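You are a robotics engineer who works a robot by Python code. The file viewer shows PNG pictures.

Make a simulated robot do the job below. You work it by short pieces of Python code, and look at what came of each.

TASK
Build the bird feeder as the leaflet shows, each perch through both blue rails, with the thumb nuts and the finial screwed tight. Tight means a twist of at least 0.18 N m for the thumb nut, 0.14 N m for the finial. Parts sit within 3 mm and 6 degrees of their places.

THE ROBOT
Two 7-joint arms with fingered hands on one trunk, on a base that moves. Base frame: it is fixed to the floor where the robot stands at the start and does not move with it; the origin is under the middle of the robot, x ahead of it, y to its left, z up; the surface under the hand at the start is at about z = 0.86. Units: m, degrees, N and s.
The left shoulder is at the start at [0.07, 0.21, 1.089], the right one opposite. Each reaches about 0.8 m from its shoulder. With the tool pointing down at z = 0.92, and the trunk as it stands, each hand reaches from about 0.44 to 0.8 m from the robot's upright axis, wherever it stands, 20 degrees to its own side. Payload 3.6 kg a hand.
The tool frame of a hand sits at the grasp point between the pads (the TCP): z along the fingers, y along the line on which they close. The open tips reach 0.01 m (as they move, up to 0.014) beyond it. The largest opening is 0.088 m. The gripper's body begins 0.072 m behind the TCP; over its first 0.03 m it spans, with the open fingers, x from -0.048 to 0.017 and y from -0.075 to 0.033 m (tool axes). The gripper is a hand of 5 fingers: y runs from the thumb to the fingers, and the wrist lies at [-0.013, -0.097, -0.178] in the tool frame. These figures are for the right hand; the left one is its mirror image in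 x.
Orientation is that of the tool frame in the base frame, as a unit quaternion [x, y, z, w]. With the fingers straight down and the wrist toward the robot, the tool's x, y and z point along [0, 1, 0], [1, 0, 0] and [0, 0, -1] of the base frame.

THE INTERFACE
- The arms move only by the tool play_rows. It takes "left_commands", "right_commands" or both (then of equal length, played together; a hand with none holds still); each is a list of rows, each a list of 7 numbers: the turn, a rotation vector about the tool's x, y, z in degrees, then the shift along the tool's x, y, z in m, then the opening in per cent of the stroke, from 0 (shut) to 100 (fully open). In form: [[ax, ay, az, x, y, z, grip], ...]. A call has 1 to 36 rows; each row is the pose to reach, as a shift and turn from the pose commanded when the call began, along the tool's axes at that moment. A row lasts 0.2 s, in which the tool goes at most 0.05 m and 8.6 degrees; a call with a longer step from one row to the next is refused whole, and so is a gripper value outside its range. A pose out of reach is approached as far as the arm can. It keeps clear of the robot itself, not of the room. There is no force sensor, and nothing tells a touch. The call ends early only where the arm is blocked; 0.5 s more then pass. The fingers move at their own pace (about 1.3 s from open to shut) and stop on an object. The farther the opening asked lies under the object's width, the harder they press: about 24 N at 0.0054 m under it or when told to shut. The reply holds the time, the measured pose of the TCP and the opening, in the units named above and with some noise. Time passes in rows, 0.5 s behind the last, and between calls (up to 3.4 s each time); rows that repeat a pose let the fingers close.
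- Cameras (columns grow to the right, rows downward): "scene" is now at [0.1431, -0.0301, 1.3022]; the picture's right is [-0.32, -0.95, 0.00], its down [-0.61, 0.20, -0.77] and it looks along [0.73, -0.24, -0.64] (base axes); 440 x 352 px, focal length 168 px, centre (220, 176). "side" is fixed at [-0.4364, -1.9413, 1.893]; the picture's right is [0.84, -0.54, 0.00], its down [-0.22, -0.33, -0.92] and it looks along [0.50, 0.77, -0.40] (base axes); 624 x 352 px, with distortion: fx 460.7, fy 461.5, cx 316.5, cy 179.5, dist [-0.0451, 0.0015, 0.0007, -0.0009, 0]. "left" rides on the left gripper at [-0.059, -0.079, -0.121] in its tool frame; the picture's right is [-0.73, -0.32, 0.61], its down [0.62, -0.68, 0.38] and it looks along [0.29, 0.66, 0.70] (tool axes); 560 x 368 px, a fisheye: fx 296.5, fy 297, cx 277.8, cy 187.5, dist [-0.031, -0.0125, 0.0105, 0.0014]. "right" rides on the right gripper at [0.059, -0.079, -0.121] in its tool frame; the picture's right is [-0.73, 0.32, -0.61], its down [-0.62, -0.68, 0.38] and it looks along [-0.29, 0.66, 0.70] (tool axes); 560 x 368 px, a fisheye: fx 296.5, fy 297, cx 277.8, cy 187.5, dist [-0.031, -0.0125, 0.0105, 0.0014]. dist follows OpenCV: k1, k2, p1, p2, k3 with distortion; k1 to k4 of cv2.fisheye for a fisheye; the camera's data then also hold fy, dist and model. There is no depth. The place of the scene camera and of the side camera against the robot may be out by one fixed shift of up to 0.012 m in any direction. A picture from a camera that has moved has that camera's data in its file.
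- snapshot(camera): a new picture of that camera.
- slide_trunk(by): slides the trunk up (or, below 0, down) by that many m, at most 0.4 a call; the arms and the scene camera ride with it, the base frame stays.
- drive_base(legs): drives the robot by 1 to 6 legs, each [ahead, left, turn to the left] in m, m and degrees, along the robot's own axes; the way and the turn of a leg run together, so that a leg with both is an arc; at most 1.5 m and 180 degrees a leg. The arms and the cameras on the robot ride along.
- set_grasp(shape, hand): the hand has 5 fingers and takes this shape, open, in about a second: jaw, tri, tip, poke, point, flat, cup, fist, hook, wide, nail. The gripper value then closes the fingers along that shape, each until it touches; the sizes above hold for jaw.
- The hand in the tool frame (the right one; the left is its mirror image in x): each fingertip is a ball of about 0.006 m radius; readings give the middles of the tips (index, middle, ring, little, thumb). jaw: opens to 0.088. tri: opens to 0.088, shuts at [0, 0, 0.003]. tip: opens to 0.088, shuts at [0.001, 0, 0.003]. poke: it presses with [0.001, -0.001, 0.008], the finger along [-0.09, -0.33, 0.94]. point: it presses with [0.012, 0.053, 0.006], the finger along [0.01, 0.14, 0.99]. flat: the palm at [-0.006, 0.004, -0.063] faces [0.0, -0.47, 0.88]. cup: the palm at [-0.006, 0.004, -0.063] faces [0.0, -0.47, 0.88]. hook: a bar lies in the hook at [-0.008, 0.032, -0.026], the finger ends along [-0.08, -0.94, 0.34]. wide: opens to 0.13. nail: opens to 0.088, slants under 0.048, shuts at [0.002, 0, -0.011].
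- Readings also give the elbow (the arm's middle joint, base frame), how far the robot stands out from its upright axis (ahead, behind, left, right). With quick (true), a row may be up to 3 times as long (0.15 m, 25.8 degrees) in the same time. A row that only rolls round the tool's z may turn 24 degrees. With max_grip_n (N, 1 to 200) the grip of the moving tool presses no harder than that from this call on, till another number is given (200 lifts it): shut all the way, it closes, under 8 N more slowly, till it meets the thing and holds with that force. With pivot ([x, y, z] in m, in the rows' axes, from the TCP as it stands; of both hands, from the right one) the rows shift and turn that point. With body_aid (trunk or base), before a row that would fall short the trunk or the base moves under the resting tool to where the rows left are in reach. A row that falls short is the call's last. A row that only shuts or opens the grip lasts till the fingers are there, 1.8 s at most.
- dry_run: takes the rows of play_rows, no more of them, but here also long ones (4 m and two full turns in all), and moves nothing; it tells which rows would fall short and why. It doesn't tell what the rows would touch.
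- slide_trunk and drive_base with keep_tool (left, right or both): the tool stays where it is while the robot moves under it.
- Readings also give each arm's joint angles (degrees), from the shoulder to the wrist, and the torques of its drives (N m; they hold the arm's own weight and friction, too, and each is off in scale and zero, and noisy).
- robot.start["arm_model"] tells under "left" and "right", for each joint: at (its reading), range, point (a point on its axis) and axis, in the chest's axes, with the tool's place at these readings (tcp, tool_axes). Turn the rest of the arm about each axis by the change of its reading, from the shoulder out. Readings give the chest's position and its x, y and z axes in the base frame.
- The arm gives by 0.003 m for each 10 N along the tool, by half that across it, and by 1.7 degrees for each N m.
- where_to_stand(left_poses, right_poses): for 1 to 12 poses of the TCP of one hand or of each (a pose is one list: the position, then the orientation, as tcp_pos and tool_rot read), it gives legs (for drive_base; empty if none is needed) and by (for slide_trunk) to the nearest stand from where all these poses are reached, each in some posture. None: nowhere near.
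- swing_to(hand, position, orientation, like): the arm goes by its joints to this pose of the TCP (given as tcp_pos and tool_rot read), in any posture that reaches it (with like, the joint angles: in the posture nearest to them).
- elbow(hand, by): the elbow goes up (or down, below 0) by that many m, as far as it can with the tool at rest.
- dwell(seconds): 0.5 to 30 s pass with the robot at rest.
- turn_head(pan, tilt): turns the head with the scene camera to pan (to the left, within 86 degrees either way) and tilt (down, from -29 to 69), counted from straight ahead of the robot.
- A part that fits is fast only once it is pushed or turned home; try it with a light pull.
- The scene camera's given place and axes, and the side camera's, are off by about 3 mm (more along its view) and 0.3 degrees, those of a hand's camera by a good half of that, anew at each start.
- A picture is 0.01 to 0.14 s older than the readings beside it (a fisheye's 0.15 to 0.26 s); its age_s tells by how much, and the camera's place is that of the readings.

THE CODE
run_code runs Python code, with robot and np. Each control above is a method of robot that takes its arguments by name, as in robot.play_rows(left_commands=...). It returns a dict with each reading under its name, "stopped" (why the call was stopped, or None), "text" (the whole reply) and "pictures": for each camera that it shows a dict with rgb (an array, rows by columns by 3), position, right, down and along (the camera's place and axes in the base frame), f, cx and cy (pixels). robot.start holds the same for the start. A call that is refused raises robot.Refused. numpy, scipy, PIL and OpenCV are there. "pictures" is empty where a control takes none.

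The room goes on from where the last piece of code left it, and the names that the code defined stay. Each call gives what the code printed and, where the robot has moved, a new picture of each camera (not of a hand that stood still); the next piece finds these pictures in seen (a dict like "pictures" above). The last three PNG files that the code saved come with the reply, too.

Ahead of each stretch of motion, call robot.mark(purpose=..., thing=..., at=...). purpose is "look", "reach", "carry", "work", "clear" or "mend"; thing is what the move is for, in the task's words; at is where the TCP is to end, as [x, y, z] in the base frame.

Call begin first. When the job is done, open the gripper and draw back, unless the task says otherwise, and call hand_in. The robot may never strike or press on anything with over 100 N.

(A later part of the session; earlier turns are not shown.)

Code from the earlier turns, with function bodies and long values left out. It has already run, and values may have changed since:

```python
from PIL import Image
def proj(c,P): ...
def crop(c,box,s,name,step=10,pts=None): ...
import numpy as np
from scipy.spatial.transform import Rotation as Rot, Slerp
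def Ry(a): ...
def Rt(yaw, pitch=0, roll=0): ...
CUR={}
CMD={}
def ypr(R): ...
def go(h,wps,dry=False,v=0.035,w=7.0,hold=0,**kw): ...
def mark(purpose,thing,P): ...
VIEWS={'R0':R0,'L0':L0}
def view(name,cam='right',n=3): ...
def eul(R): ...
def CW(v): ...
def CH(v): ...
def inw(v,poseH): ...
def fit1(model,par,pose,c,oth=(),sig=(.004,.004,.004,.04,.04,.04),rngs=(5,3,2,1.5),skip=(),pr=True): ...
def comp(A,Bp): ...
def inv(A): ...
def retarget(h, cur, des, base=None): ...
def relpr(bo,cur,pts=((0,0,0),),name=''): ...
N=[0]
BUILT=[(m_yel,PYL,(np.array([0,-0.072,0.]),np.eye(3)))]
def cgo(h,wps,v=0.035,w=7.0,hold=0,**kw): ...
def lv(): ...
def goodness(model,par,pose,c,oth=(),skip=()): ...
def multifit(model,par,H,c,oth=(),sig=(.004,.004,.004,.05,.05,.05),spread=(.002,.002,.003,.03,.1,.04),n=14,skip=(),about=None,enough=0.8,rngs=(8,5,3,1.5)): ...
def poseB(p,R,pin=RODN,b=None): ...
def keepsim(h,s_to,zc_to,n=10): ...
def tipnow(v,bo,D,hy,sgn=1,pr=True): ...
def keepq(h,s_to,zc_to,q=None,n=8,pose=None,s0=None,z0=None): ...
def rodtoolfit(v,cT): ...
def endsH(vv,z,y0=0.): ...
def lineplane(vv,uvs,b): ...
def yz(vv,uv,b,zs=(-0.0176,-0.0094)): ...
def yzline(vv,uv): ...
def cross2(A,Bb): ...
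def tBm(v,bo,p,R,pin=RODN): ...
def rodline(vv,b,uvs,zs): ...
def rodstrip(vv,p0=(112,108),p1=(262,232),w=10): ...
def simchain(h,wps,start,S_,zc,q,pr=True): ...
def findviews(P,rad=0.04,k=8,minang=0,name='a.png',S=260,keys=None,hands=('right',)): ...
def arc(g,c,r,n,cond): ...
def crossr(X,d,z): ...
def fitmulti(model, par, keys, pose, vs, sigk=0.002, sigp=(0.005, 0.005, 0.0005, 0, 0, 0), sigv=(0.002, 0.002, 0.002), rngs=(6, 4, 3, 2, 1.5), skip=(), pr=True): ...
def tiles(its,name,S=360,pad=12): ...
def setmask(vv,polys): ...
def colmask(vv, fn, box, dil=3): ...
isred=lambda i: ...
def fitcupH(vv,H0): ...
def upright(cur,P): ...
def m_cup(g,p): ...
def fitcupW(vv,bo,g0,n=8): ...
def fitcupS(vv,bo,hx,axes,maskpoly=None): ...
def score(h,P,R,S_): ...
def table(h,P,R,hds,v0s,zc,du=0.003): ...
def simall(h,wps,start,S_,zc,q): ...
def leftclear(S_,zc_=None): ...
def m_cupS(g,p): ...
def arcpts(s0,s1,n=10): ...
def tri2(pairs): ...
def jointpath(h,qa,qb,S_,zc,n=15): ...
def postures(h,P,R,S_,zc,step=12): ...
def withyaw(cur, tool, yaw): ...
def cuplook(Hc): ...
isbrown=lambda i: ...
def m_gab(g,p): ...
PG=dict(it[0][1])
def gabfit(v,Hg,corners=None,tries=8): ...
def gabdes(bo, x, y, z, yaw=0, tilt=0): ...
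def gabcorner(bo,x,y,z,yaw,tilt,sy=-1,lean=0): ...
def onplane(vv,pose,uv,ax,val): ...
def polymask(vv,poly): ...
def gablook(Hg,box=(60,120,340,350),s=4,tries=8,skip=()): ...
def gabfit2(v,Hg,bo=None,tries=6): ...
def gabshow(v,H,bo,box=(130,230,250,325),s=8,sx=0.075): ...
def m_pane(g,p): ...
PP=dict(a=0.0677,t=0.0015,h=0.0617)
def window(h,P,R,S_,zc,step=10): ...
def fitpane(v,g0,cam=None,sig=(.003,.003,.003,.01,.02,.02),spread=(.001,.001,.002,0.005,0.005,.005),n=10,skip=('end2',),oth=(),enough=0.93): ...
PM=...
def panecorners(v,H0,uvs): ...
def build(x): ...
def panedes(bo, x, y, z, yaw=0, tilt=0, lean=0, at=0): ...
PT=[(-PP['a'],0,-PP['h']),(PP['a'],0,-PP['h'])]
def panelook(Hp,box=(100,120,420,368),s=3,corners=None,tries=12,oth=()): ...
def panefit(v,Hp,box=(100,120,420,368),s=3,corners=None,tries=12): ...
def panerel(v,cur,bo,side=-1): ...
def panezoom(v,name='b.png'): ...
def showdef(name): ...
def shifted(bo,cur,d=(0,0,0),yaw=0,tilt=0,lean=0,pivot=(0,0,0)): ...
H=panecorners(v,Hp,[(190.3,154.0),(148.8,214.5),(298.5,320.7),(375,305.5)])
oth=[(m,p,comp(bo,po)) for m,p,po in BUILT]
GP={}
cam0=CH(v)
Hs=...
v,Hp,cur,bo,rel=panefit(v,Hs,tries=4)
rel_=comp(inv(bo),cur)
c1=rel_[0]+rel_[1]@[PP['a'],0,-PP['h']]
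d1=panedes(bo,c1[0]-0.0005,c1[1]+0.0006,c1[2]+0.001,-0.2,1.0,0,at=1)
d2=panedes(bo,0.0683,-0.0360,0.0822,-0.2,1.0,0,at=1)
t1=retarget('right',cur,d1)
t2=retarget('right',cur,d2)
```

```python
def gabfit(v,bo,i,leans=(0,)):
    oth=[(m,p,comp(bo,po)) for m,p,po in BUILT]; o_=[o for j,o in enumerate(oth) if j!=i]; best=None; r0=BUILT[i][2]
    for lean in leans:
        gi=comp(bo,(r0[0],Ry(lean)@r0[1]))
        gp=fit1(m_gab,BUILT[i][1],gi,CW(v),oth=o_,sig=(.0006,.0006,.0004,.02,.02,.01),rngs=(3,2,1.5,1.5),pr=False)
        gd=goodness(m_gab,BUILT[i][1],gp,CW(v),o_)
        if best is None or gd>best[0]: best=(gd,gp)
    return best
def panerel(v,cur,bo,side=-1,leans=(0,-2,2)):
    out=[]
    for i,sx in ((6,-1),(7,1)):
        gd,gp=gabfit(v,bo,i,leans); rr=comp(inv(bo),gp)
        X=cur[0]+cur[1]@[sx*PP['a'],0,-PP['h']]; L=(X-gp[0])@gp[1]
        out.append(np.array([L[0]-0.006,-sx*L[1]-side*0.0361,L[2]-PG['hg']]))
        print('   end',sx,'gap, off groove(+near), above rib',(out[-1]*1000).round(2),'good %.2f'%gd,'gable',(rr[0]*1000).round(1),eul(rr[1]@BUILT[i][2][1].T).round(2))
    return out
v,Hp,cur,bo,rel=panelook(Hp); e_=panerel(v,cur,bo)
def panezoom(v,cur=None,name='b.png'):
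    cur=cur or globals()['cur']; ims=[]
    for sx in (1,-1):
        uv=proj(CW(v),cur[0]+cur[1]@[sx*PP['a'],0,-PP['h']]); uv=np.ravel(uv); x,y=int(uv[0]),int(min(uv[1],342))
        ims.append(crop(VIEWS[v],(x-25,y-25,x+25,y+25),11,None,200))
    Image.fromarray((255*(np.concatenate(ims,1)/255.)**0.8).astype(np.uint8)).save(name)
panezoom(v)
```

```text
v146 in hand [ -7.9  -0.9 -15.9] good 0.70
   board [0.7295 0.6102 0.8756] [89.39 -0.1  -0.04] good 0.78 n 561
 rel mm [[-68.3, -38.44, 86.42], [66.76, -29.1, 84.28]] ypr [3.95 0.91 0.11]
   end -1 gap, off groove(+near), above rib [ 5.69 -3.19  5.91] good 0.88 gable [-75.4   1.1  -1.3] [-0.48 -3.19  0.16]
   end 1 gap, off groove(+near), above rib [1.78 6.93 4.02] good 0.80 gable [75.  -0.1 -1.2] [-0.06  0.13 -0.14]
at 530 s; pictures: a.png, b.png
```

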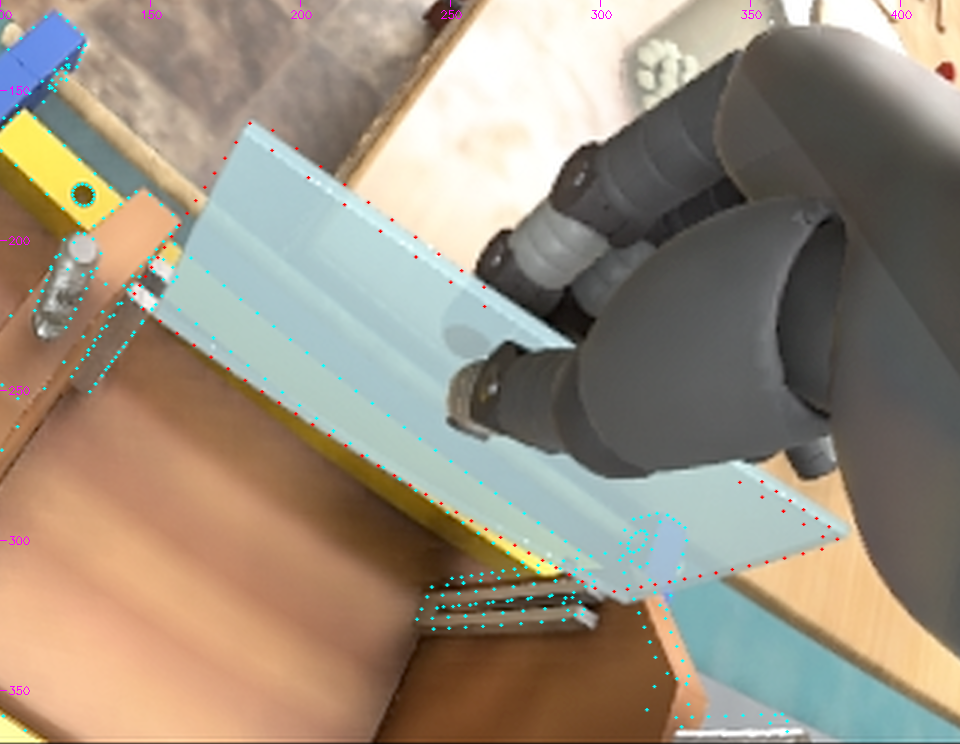

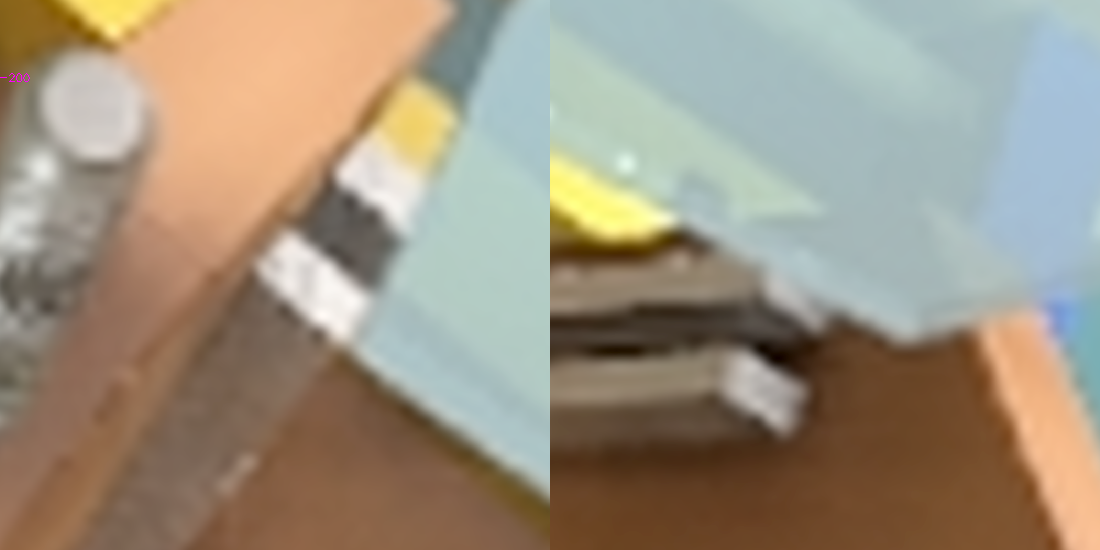

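```python
a=crop(VIEWS[v],(120,140,230,250),9,'a.png',10); b=crop(VIEWS[v],(270,250,410,368),7,'b.png',10)
print(CUR['right_fingertips'] if 'right_fingertips' in CUR else CUR.keys())
```

```text
[[0.0071, 0.0068, 0.0033], [-0.0077, 0.005, 0.0041], [-0.0208, -0.0043, -0.0543], [-0.0309, -0.0046, -0.0592], [-0.0017, -0.0045, 0.0029]]
at 530 s; pictures: a.png, b.png
```

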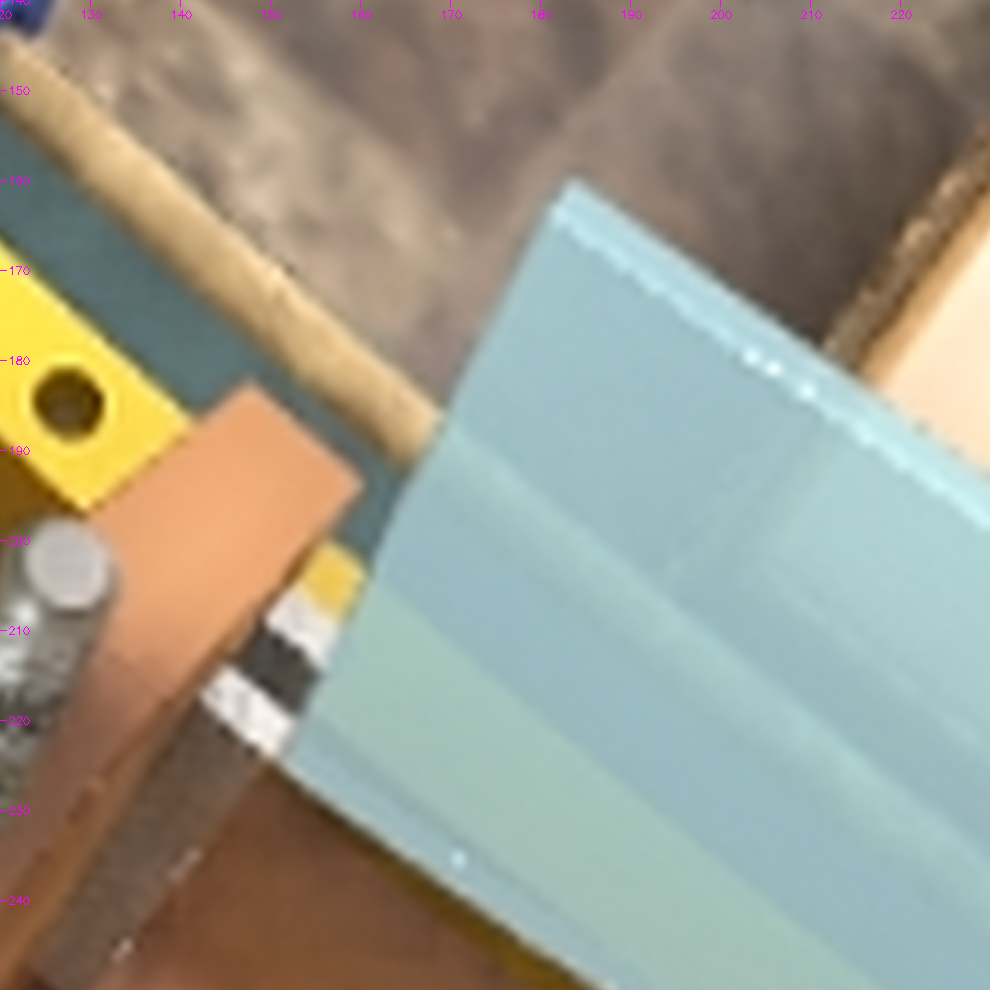

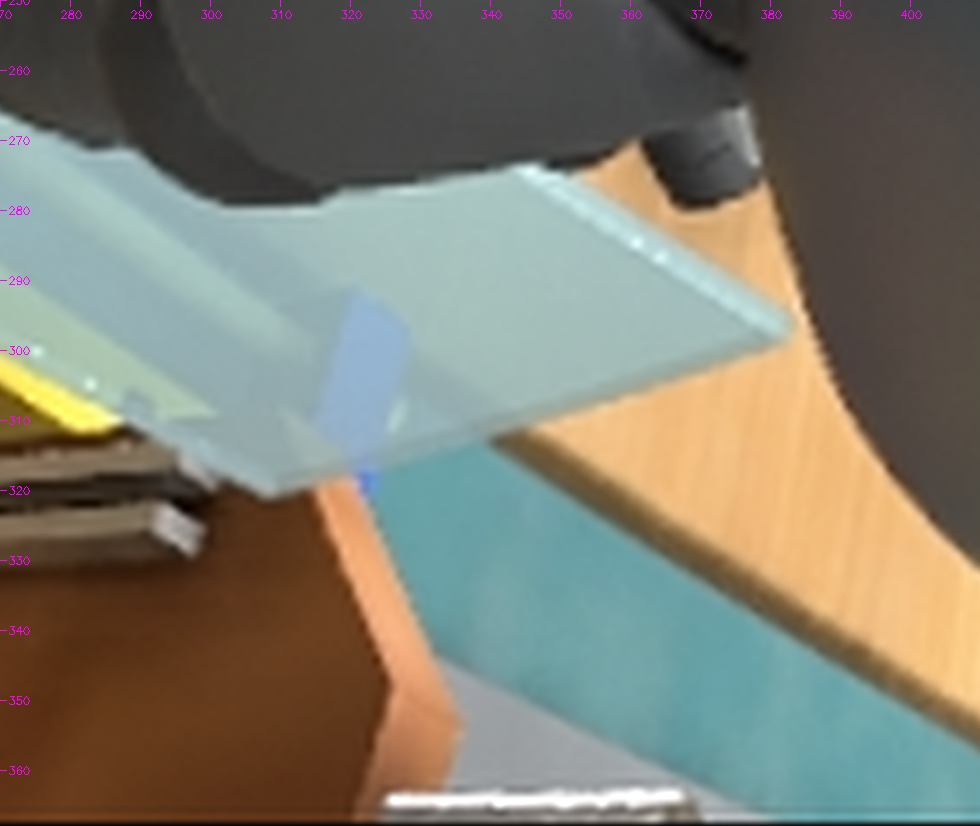

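```python
Hprev=Hs
H=panecorners(v,Hp,[(183.3,159.5),(150.7,224.8),(308.5,321.3),(382.7,298.5)])
print(H[0]*1000)
v,Hp,cur,bo,rel=panefit(v,H,tries=4); e_=panerel(v,cur,bo,leans=(0,-2,2,-4,4))
print('rot in hand vs before',np.degrees(Rot.from_matrix(Hp[1]@Hprev[1].T).as_rotvec()).round(2))
for nm,Hx in (('prev',Hprev),('now',Hp)):
    print(nm,(Hx[0]*1000).round(1),'pane x axis in tool',Hx[1][:,0].round(3),'z',Hx[1][:,2].round(3),'TCP in pane',(inv(Hx)[0]*1000).round(1))
print([k for k in VIEWS if k in('v140','v141','v142','v143','v144')], VIEWS['v144'].keys())
```

```text
[[0.1, 0.3], [-0.3, -0.4], [0.2, 0.3], [0.0, -0.1]]
[ -7.1374826    1.36050295 -13.62527149]
v146 in hand [ -7.4   2.2 -13.2] good 0.94
   board [0.7295 0.6102 0.8756] [89.39 -0.1  -0.04] good 0.78 n 561
 rel mm [[-73.58, -37.42, 89.87], [61.07, -32.95, 76.36]] ypr [1.91 5.73 1.65]
   end -1 gap, off groove(+near), above rib [ 0.56 -2.18  9.71] good 0.88 gable [-75.4   1.1  -1.3] [-0.48 -3.19  0.16]
   end 1 gap, off groove(+near), above rib [ 7.5   3.1  -3.97] good 0.80 gable [75.  -0.1 -1.2] [-0.06  0.13 -0.14]
rot in hand vs before [ 1.7  -4.54 -1.79]
prev [ -8.5   1.4 -12.6] pane x axis in tool [0.999 0.03  0.035] z [ 0.034  0.036 -0.999] TCP in pane [  8.9   1.2 -12.4]
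now [ -7.4   2.2 -13.2] pane x axis in tool [ 0.993 -0.003  0.114] z [ 0.114  0.063 -0.991] TCP in pane [  8.9   1.4 -12.4]
['v140', 'v141', 'v142', 'v143', 'v144'] dict_keys(['position', 'right', 'down', 'along', 'f', 'cx', 'cy', 'fy', 'dist', 'model', 'age_s', 'rgb', 'tcp', 'tips', 'hand'])
at 530 s; pictures: a.png
```

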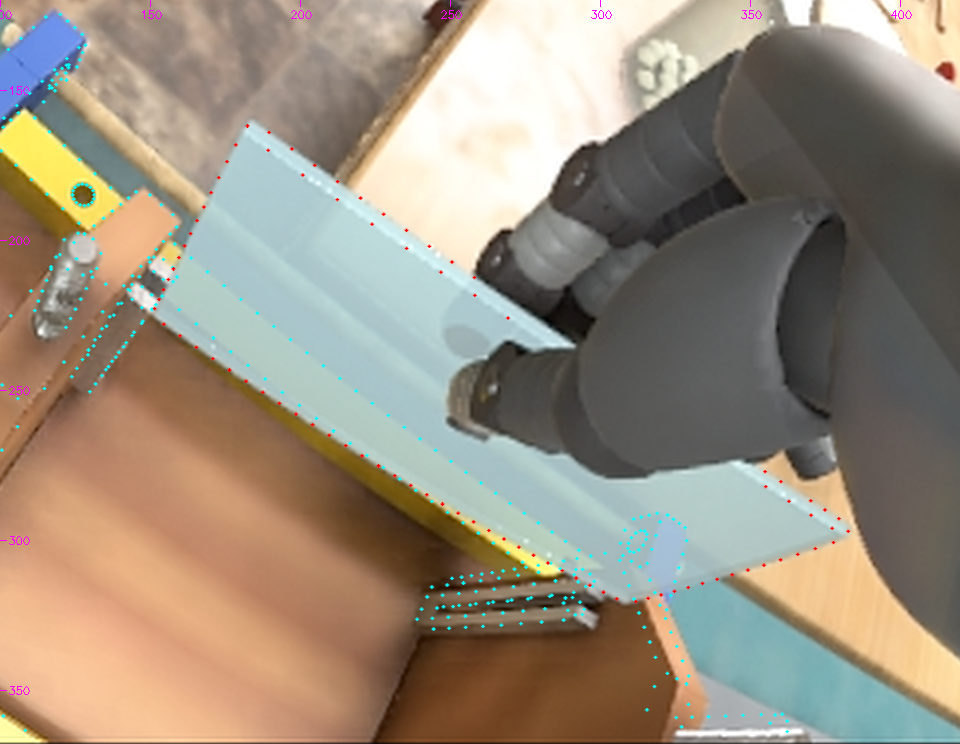

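```python
d1=shifted(bo,cur,(0.0005,-0.001,0.0),0,-3.8,0,(-PP['a'],0,-PP['h']))
t1=retarget('right',cur,d1)
t2=(np.array([0.7632,0.6176,1.0215]),Rt(0.45,2.52,9.0))
t3=(np.array([0.7632,0.6176,1.0190]),Rt(0.45,2.52,9.0))
for t in (CMD['right'],t1,t2): print(t[0].round(4),ypr(t[1]).round(2))
mark('mend','first pane',t3[0])
r=cgo('right',[(t1[0],t1[1],0,0.003),(t2[0],t2[1],0,0.0025),(t3[0],t3[1],0,0.0015)],w=2.0,hold=3)
```

```text
[0.7631 0.62   1.0189] [1.16 1.95 0.68]
[0.764  0.6167 1.0244] [1.03 2.06 4.48]
[0.7632 0.6176 1.0215] [0.45 2.52 9.  ]
right P [0.7649 0.6162 1.0183] ypr [0.45 2.72 9.24] err mm [ 1.7 -1.4 -0.7] open 0.0 
   q [85.0, 50.3, -103.0, 65.1, 52.7, -57.6, 91.7] tq [14.66, 0.46, 4.98, -0.61, -0.41, 0.17, 0.1] elbow [0.539 0.316 1.27 ] clear {'leaf': 0.1}
   stand [ 0.027  0.315 56.6  ] chest z 1.2972 t 532.3
at 532 s; pictures: scene, right, side
```

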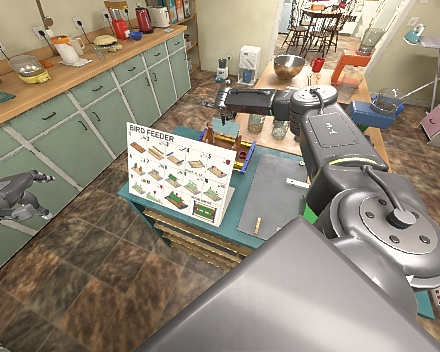

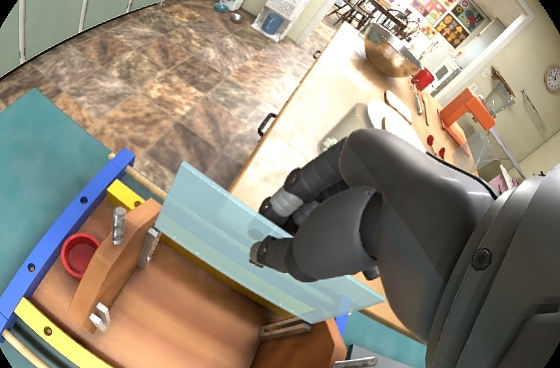

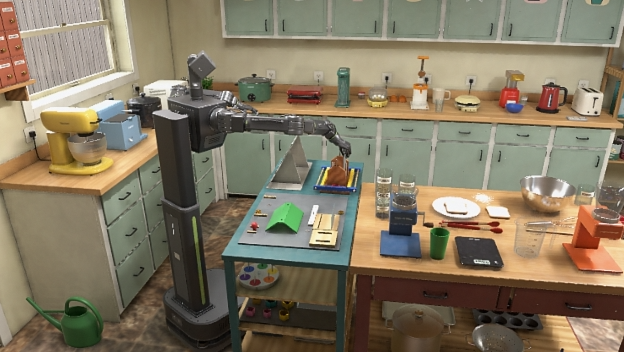

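```python
def panecorn_auto(v,H,rng=9):
    # coarse search for the pane's turn in the pinch before the edge fit
    best=[]
    pv=np.array([0,0,0.003])
    for ry in np.arange(-9,9.1,1.5):
        for rz in (-2,0,2):
            for rx in (-2,0,2):
                R=Rot.from_rotvec(np.radians([rx,ry,rz])).as_matrix(); H2=(pv+R@(H[0]-pv),R@H[1])
                best.append((goodness(m_pane,PP,H2,CH(v),[]),H2))
    best.sort(key=lambda x:-x[0]); out=[]
    for g,H2 in best[:6]:
        H3,gd=multifit(m_pane,PP,H2,CH(v),sig=(.002,.002,.002,.03,.03,.03),spread=(.0004,.0004,.0005,.005,.005,.005),about=np.zeros(3),enough=0.92,n=1,rngs=(4,3,2,1.5),skip=('end2',))
        out.append((gd,H3))
        if gd>0.93: break
    out.sort(key=lambda x:-x[0]); return out[0][1]
def panelook(Hp,**kw):
    N[0]+=1; v=lv(); view(v,'right',4); polymask(v,PM)
    H=panecorn_auto(v,Hp); r=panefit(v,H,tries=2,**kw)
    print('   pane axes in tool',r[1][1][:,0].round(3),r[1][1][:,2].round(3)); return r
import time; t0=time.time()
v,Hp,cur,bo,rel=panelook(Hp); e_=panerel(v,cur,bo,leans=(0,-2,2,-4,4)); panezoom(v); print(time.time()-t0)
```

```text
v147 in hand [ -7.3   2.  -13.1] good 0.97
   board [0.7288 0.6102 0.8762] [89.28 -0.1  -0.12] good 0.89 n 584
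 rel mm [[-68.56, -36.36, 81.0], [66.82, -36.0, 83.3]] ypr [ 0.15 -0.97  0.93]
   pane axes in tool [0.989 0.021 0.144] [ 0.142  0.061 -0.988]
   end -1 gap, off groove(+near), above rib [ 0.81 -0.62  1.1 ] good 0.92 gable [-75.    0.7  -1.4] [-0.21 -0.56  0.19]
   end 1 gap, off groove(+near), above rib [1.86 0.26 3.17] good 0.77 gable [75.3 -0.3 -1.3] [-0.23  0.1  -0.11]
41.95467472076416
at 532 s; pictures: a.png, b.png
```

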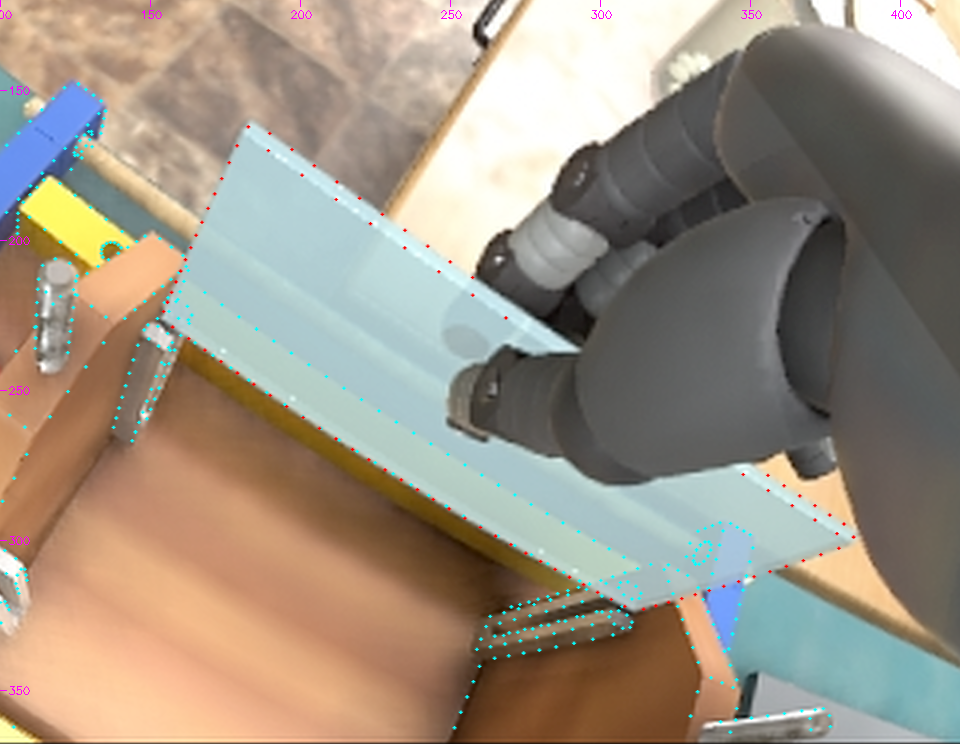

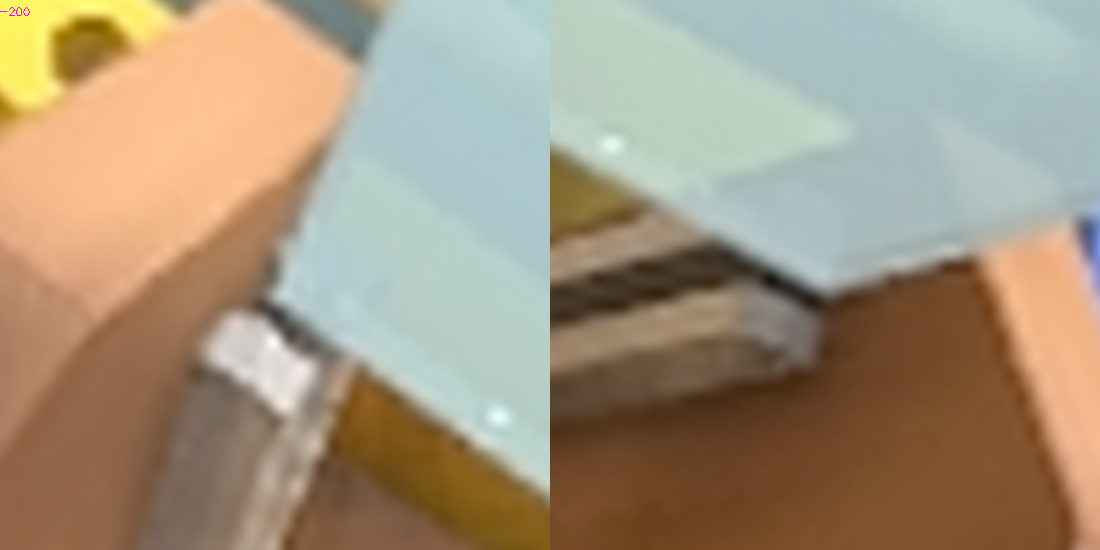

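```python
d1=shifted(bo,cur,(0.0004,0.0004,-0.0002),-0.3,0,0,(0,0,-PP['h'])); d2=shifted(bo,cur,(0.0004,0.0004,-0.0042),-0.3,0,0,(0,0,-PP['h']))
t1=retarget('right',cur,d1); t2=retarget('right',cur,d2)
mark('carry','first pane',t2[0]-[0,0,0.066])
r=go('right',[(t1[0],t1[1],0,0.001),(t2[0],t2[1],0,0.0014)],hold=3)
```

```text
right P [0.7634 0.6158 1.0134] ypr [0.05 2.68 9.24] err mm [ 0.5 -2.2 -1.4] open 0.0 
   q [84.5, 49.8, -102.9, 64.6, 52.4, -57.7, 92.4] tq [15.25, 0.78, 4.83, -0.74, -0.41, 0.15, 0.13] elbow [0.539 0.32  1.273] clear {'leaf': 0.097}
   stand [ 0.027  0.315 56.6  ] chest z 1.2972 t 534.1
at 534 s; pictures: scene, right, side
```

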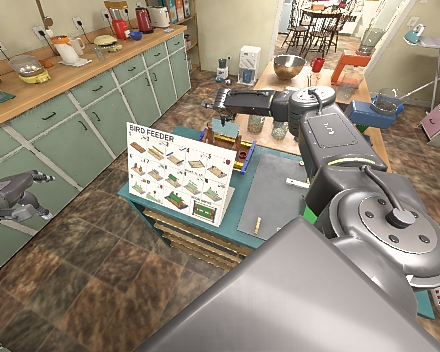

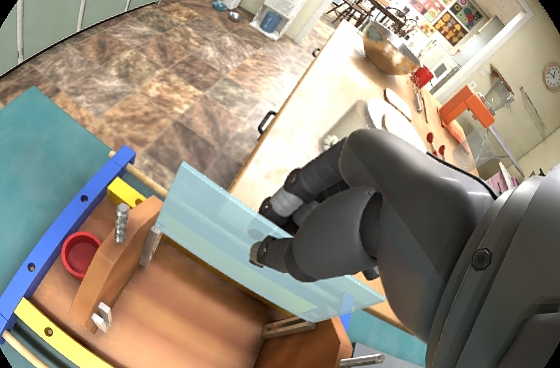

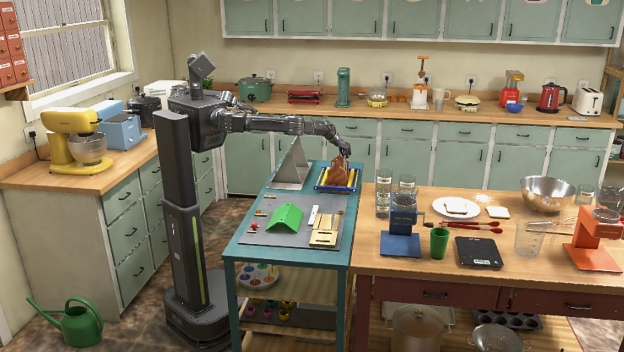

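```python
def panelook(Hp,**kw):
    N[0]+=1; v=lv(); view(v,'right',4); polymask(v,PM)
    H,gd=multifit(m_pane,PP,Hp,CH(v),sig=(.002,.002,.002,.03,.03,.03),spread=(.0004,.0004,.0005,.015,.015,.02),about=np.zeros(3),enough=0.92,n=2,rngs=(4,3,2,1.5),skip=('end2',))
    if gd<0.9: H=panecorn_auto(v,Hp)
    r=panefit(v,H,tries=2,**kw)
    print('   pane axes in tool',r[1][1][:,0].round(3),r[1][1][:,2].round(3)); return r
v,Hp,cur,bo,rel=panelook(Hp); e_=panerel(v,cur,bo,leans=(0,-2,2)); panezoom(v)
```

```text
v148 in hand [ -7.3   2.  -13. ] good 0.95
   board [0.7306 0.6111 0.8758] [89.35 -0.18 -0.05] good 0.86 n 583
 rel mm [[-67.81, -35.01, 76.85], [67.57, -35.55, 78.88]] ypr [-0.23 -0.86  0.72]
   pane axes in tool [0.989 0.019 0.145] [ 0.144  0.058 -0.988]
   end -1 gap, off groove(+near), above rib [ 1.38  0.6  -3.16] good 0.90 gable [-75.2   0.6  -1.4] [-0.19 -0.36  0.08]
   end 1 gap, off groove(+near), above rib [ 1.11  0.69 -1.29] good 0.79 gable [75.4 -0.3 -1.3] [-0.14  0.01 -0.12]
at 534 s; pictures: a.png, b.png
```

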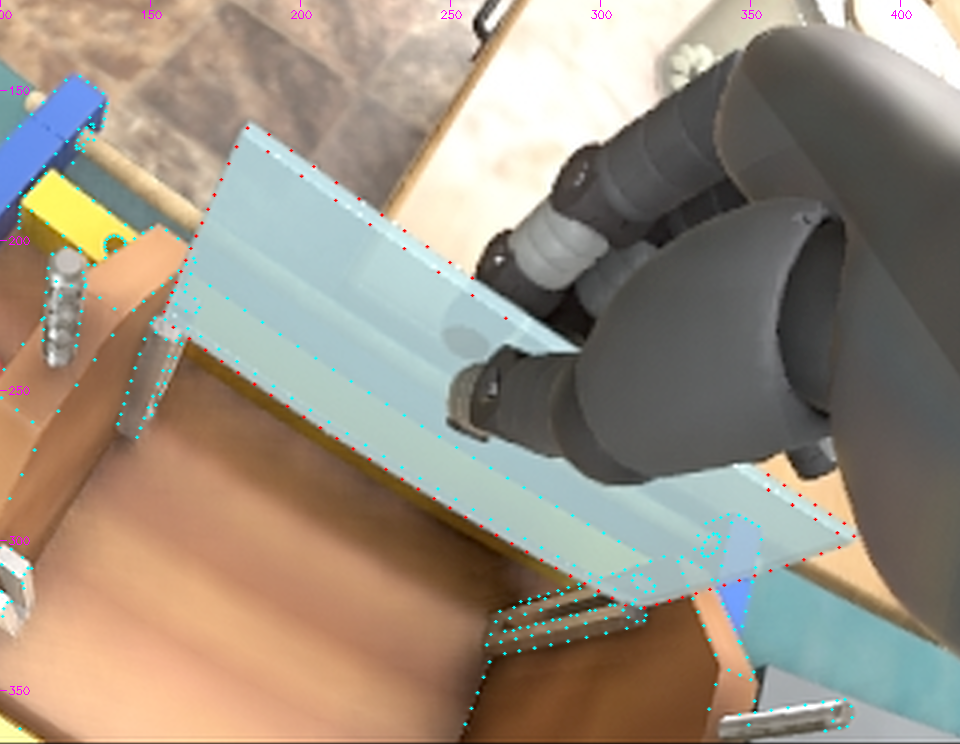

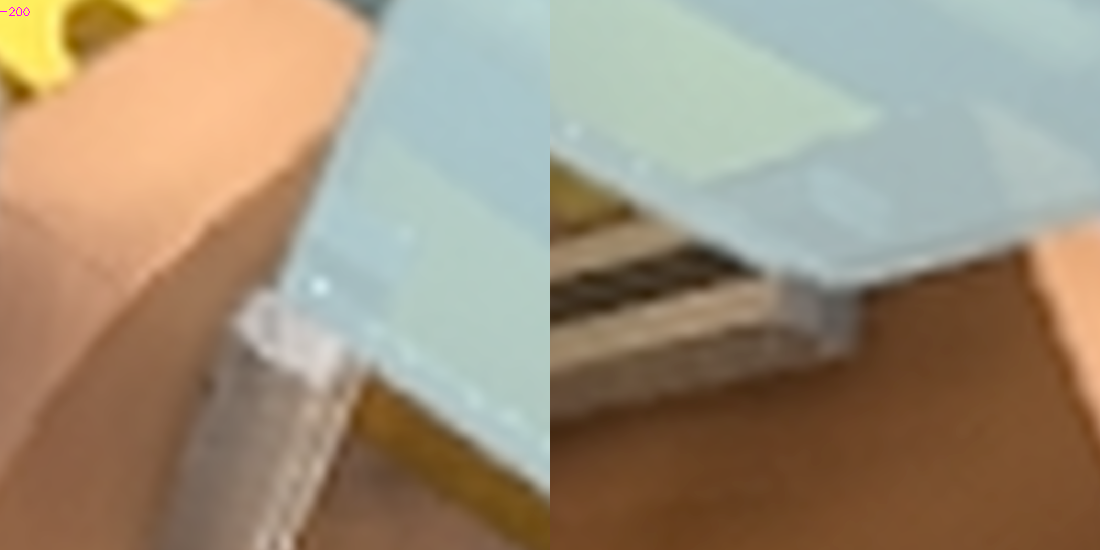

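```python
d2=shifted(bo,cur,(0.0001,-0.0004,-0.010),0.0,0.7,-0.4,(0,0,-PP['h']))
t2=retarget('right',cur,d2)
r=go('right',[(t2[0],t2[1],0,0.0025)],hold=3)
```

```text
right P [0.7638 0.6165 1.0042] ypr [0.06 2.7  8.73] err mm [ 0.9 -2.4 -0.5] open 0.0 
   q [83.2, 48.9, -102.9, 63.1, 51.9, -56.9, 92.6] tq [14.68, 1.17, 4.9, -1.04, -0.38, 0.25, 0.13] elbow [0.54  0.321 1.264] clear {'leaf': 0.09, 'feeder': 0.119}
   stand [ 0.027  0.315 56.6  ] chest z 1.2972 t 536.2
at 536 s; pictures: scene, right, side
```

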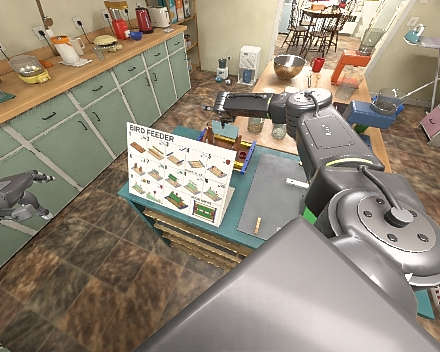

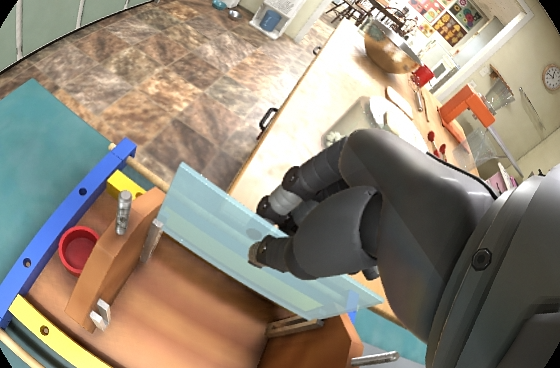

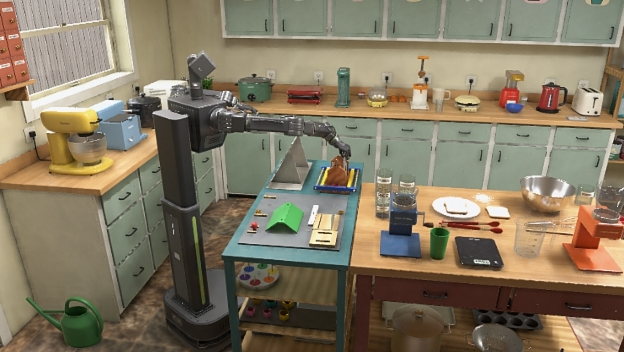

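```python
v,Hp,cur,bo,rel=panelook(Hp); e_=panerel(v,cur,bo,leans=(0,)); panezoom(v)
```

```text
v149 in hand [ -6.8   0.9 -12.8] good 0.97
   board [0.7288 0.6102 0.8754] [89.37 -0.13  0.04] good 0.90 n 573
 rel mm [[-66.93, -36.47, 66.18], [68.46, -36.99, 67.85]] ypr [-0.22 -0.71 -1.14]
   pane axes in tool [0.99  0.018 0.138] [ 0.138  0.026 -0.99 ]
   end -1 gap, off groove(+near), above rib [  2.31  -0.73 -13.76] good 0.91 gable [-75.1   0.6  -1.4] [-0.29 -0.45  0.14]
   end 1 gap, off groove(+near), above rib [  0.48  -0.85 -12.36] good 0.82 gable [75.4  0.  -1.2] [0.01 0.09 0.07]
at 536 s; pictures: a.png, b.png
```

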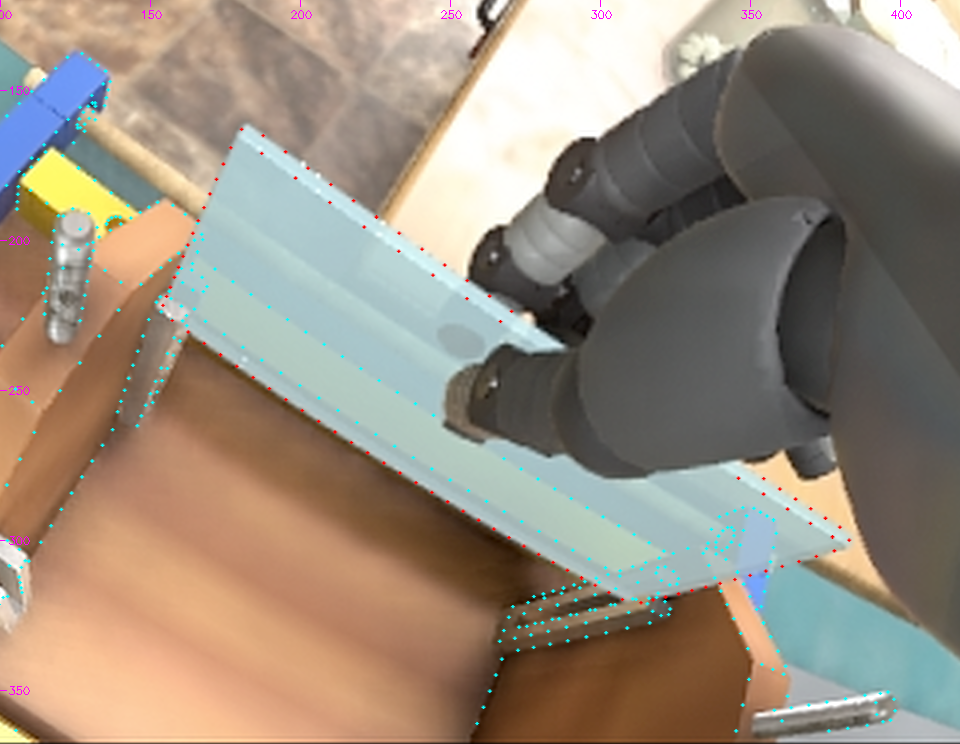

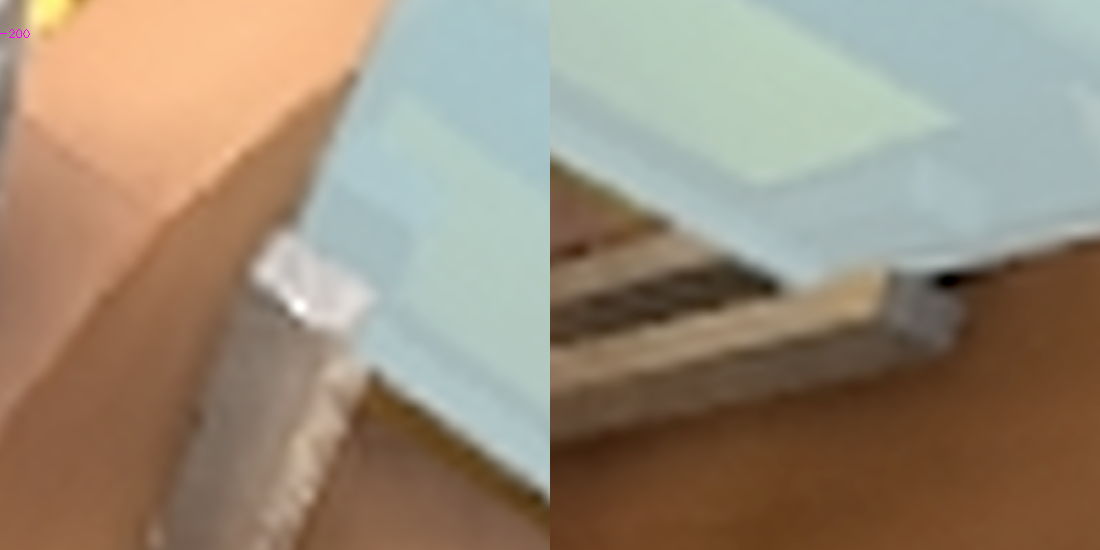

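```python
d1=panedes(bo,0.0002,-0.0359,0.050,-0.2,-0.1,-0.2); d2=panedes(bo,0.0002,-0.0359,0.0095,-0.2,-0.1,-0.2)
t1=retarget('right',cur,d1); t2=retarget('right',cur,d2)
for t in (CMD['right'],t1,t2): print(t[0].round(4),ypr(t[1]).round(2))
mark('carry','first pane',t2[0])
r=cgo('right',[(t1[0],t1[1],0,0.005),(t2[0],t2[1],0,0.006)],hold=3)
```

```text
[0.7628 0.6189 1.0047] [0.18 2.91 8.29]
[0.763  0.619  0.9882] [0.24 1.96 7.71]
[0.763  0.6191 0.9477] [0.24 1.96 7.71]
right P [0.7635 0.6194 0.9483] ypr [-0.05  2.26  8.05] err mm [0.5 0.3 0.6] open 0.0 
   q [77.5, 44.0, -104.6, 54.7, 52.0, -50.7, 94.0] tq [14.3, 1.73, 3.3, -1.11, -0.23, -0.02, 0.11] elbow [0.526 0.345 1.236] clear {'leaf': 0.06, 'feeder': 0.065}
   stand [ 0.027  0.315 56.6  ] chest z 1.2971 t 539.5
at 540 s; pictures: scene, right, side
```

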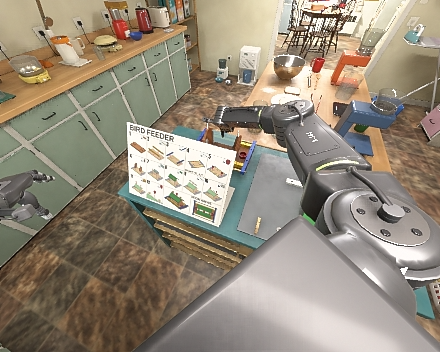

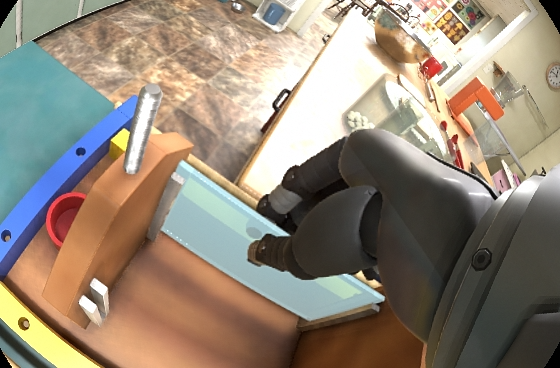

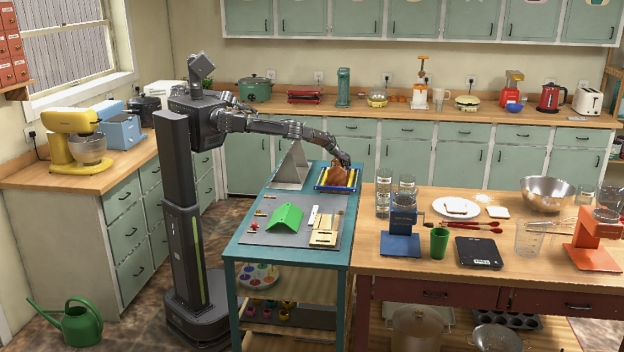

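```python
v,Hp,cur,bo,rel=panelook(Hp); e_=panerel(v,cur,bo,leans=(0,)); crop(VIEWS[v],(110,170,350,368),4,'b.png',50)
```

```text
v150 in hand [ -4.9   1.9 -12.7] good 0.98
   board [0.7282 0.61   0.8766] [89.16 -0.03 -0.13] good 0.81 n 453
 rel mm [[-65.3, -37.02, 11.7], [70.1, -36.99, 11.8]] ypr [ 0.01 -0.04  0.33]
   pane axes in tool [0.99  0.015 0.139] [ 0.138  0.042 -0.99 ]
   end -1 gap, off groove(+near), above rib [  3.52  -1.35 -68.02] good 0.73 gable [-75.2   0.6  -1.4] [-0.18 -0.58  0.6 ]
   end 1 gap, off groove(+near), above rib [ -1.34  -0.86 -68.27] good 0.79 gable [75.4 -0.  -1.3] [-0.08 -0.02 -0.02]
at 540 s; pictures: a.png, b.png
```

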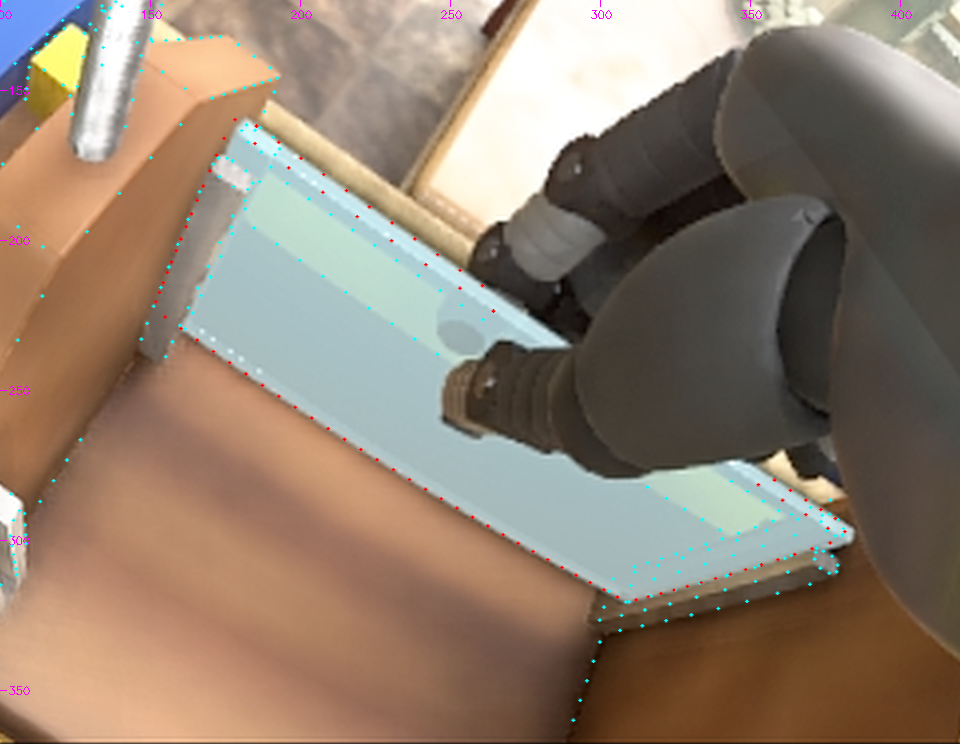

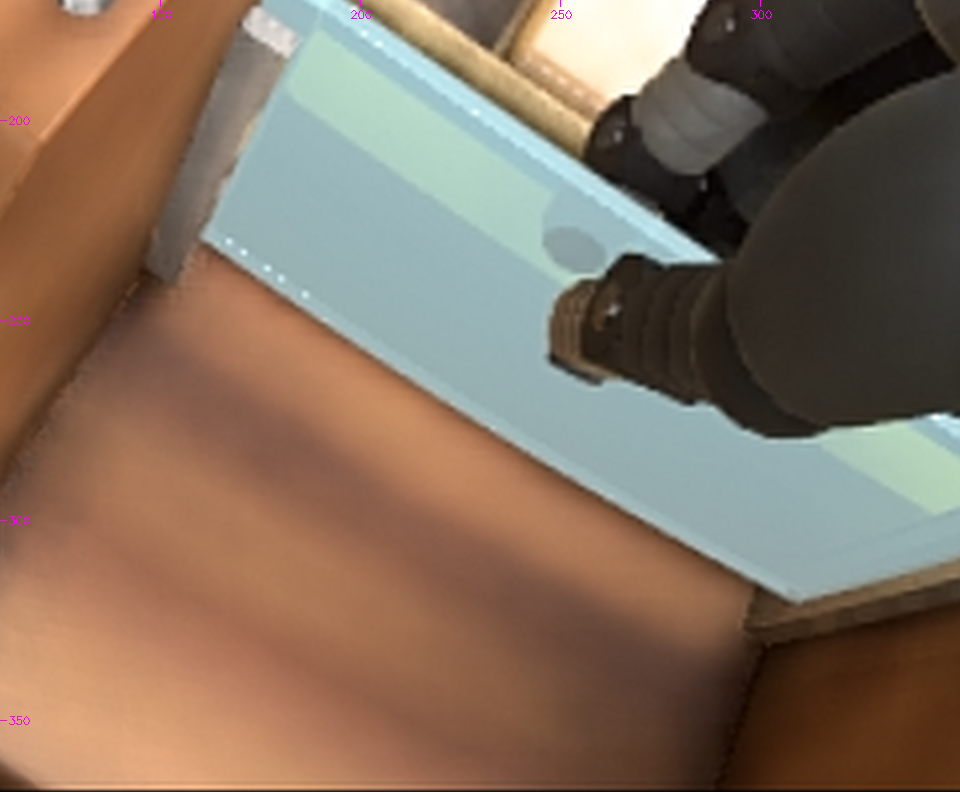

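```python
P0,R0_=CMD['right']
mark('work','first pane',P0-[0,0,0.004])
r=go('right',[(P0-[0,0,0.0042],R0_,0,0.0015)],hold=3)
```

```text
right P [0.7629 0.6169 0.9475] ypr [-0.07  2.51  8.06] err mm [-0.1 -2.2  4. ] open 0.0 
   q [77.3, 43.8, -104.5, 54.3, 51.8, -50.5, 94.1] tq [10.13, 0.75, 2.05, -0.29, 0.29, -0.18, 0.03] elbow [0.526 0.342 1.237] clear {'leaf': 0.057, 'feeder': 0.064}
   stand [ 0.027  0.315 56.6  ] chest z 1.2963 t 541.2
at 541 s; pictures: scene, side
```

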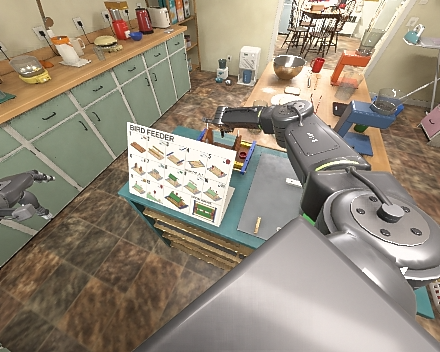

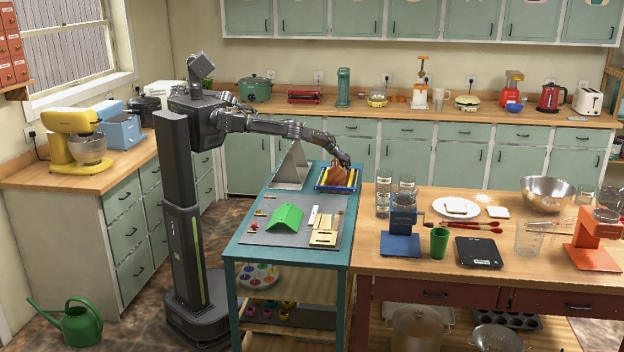

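```python
v,Hp,cur,bo,rel=panelook(Hp); e_=panerel(v,cur,bo,leans=(0,)); crop(VIEWS[v],(110,130,230,260),7,'b.png',50)
```

```text
v151 in hand [ -4.8   2.5 -12.5] good 0.90
   board [0.7284 0.6106 0.8763] [89.24 -0.08 -0.14] good 0.82 n 455
 rel mm [[-65.22, -37.24, 10.96], [70.18, -37.47, 10.97]] ypr [-0.1  -0.   -0.25]
   pane axes in tool [0.99  0.016 0.141] [ 0.141  0.037 -0.989]
   end -1 gap, off groove(+near), above rib [  3.49  -1.65 -68.91] good 0.76 gable [-75.2   0.6  -1.4] [-0.07 -0.43  0.33]
   end 1 gap, off groove(+near), above rib [ -1.44  -1.48 -69.15] good 0.79 gable [75.4  0.1 -1.3] [-0.07  0.01 -0.03]
at 541 s; pictures: a.png, b.png
```

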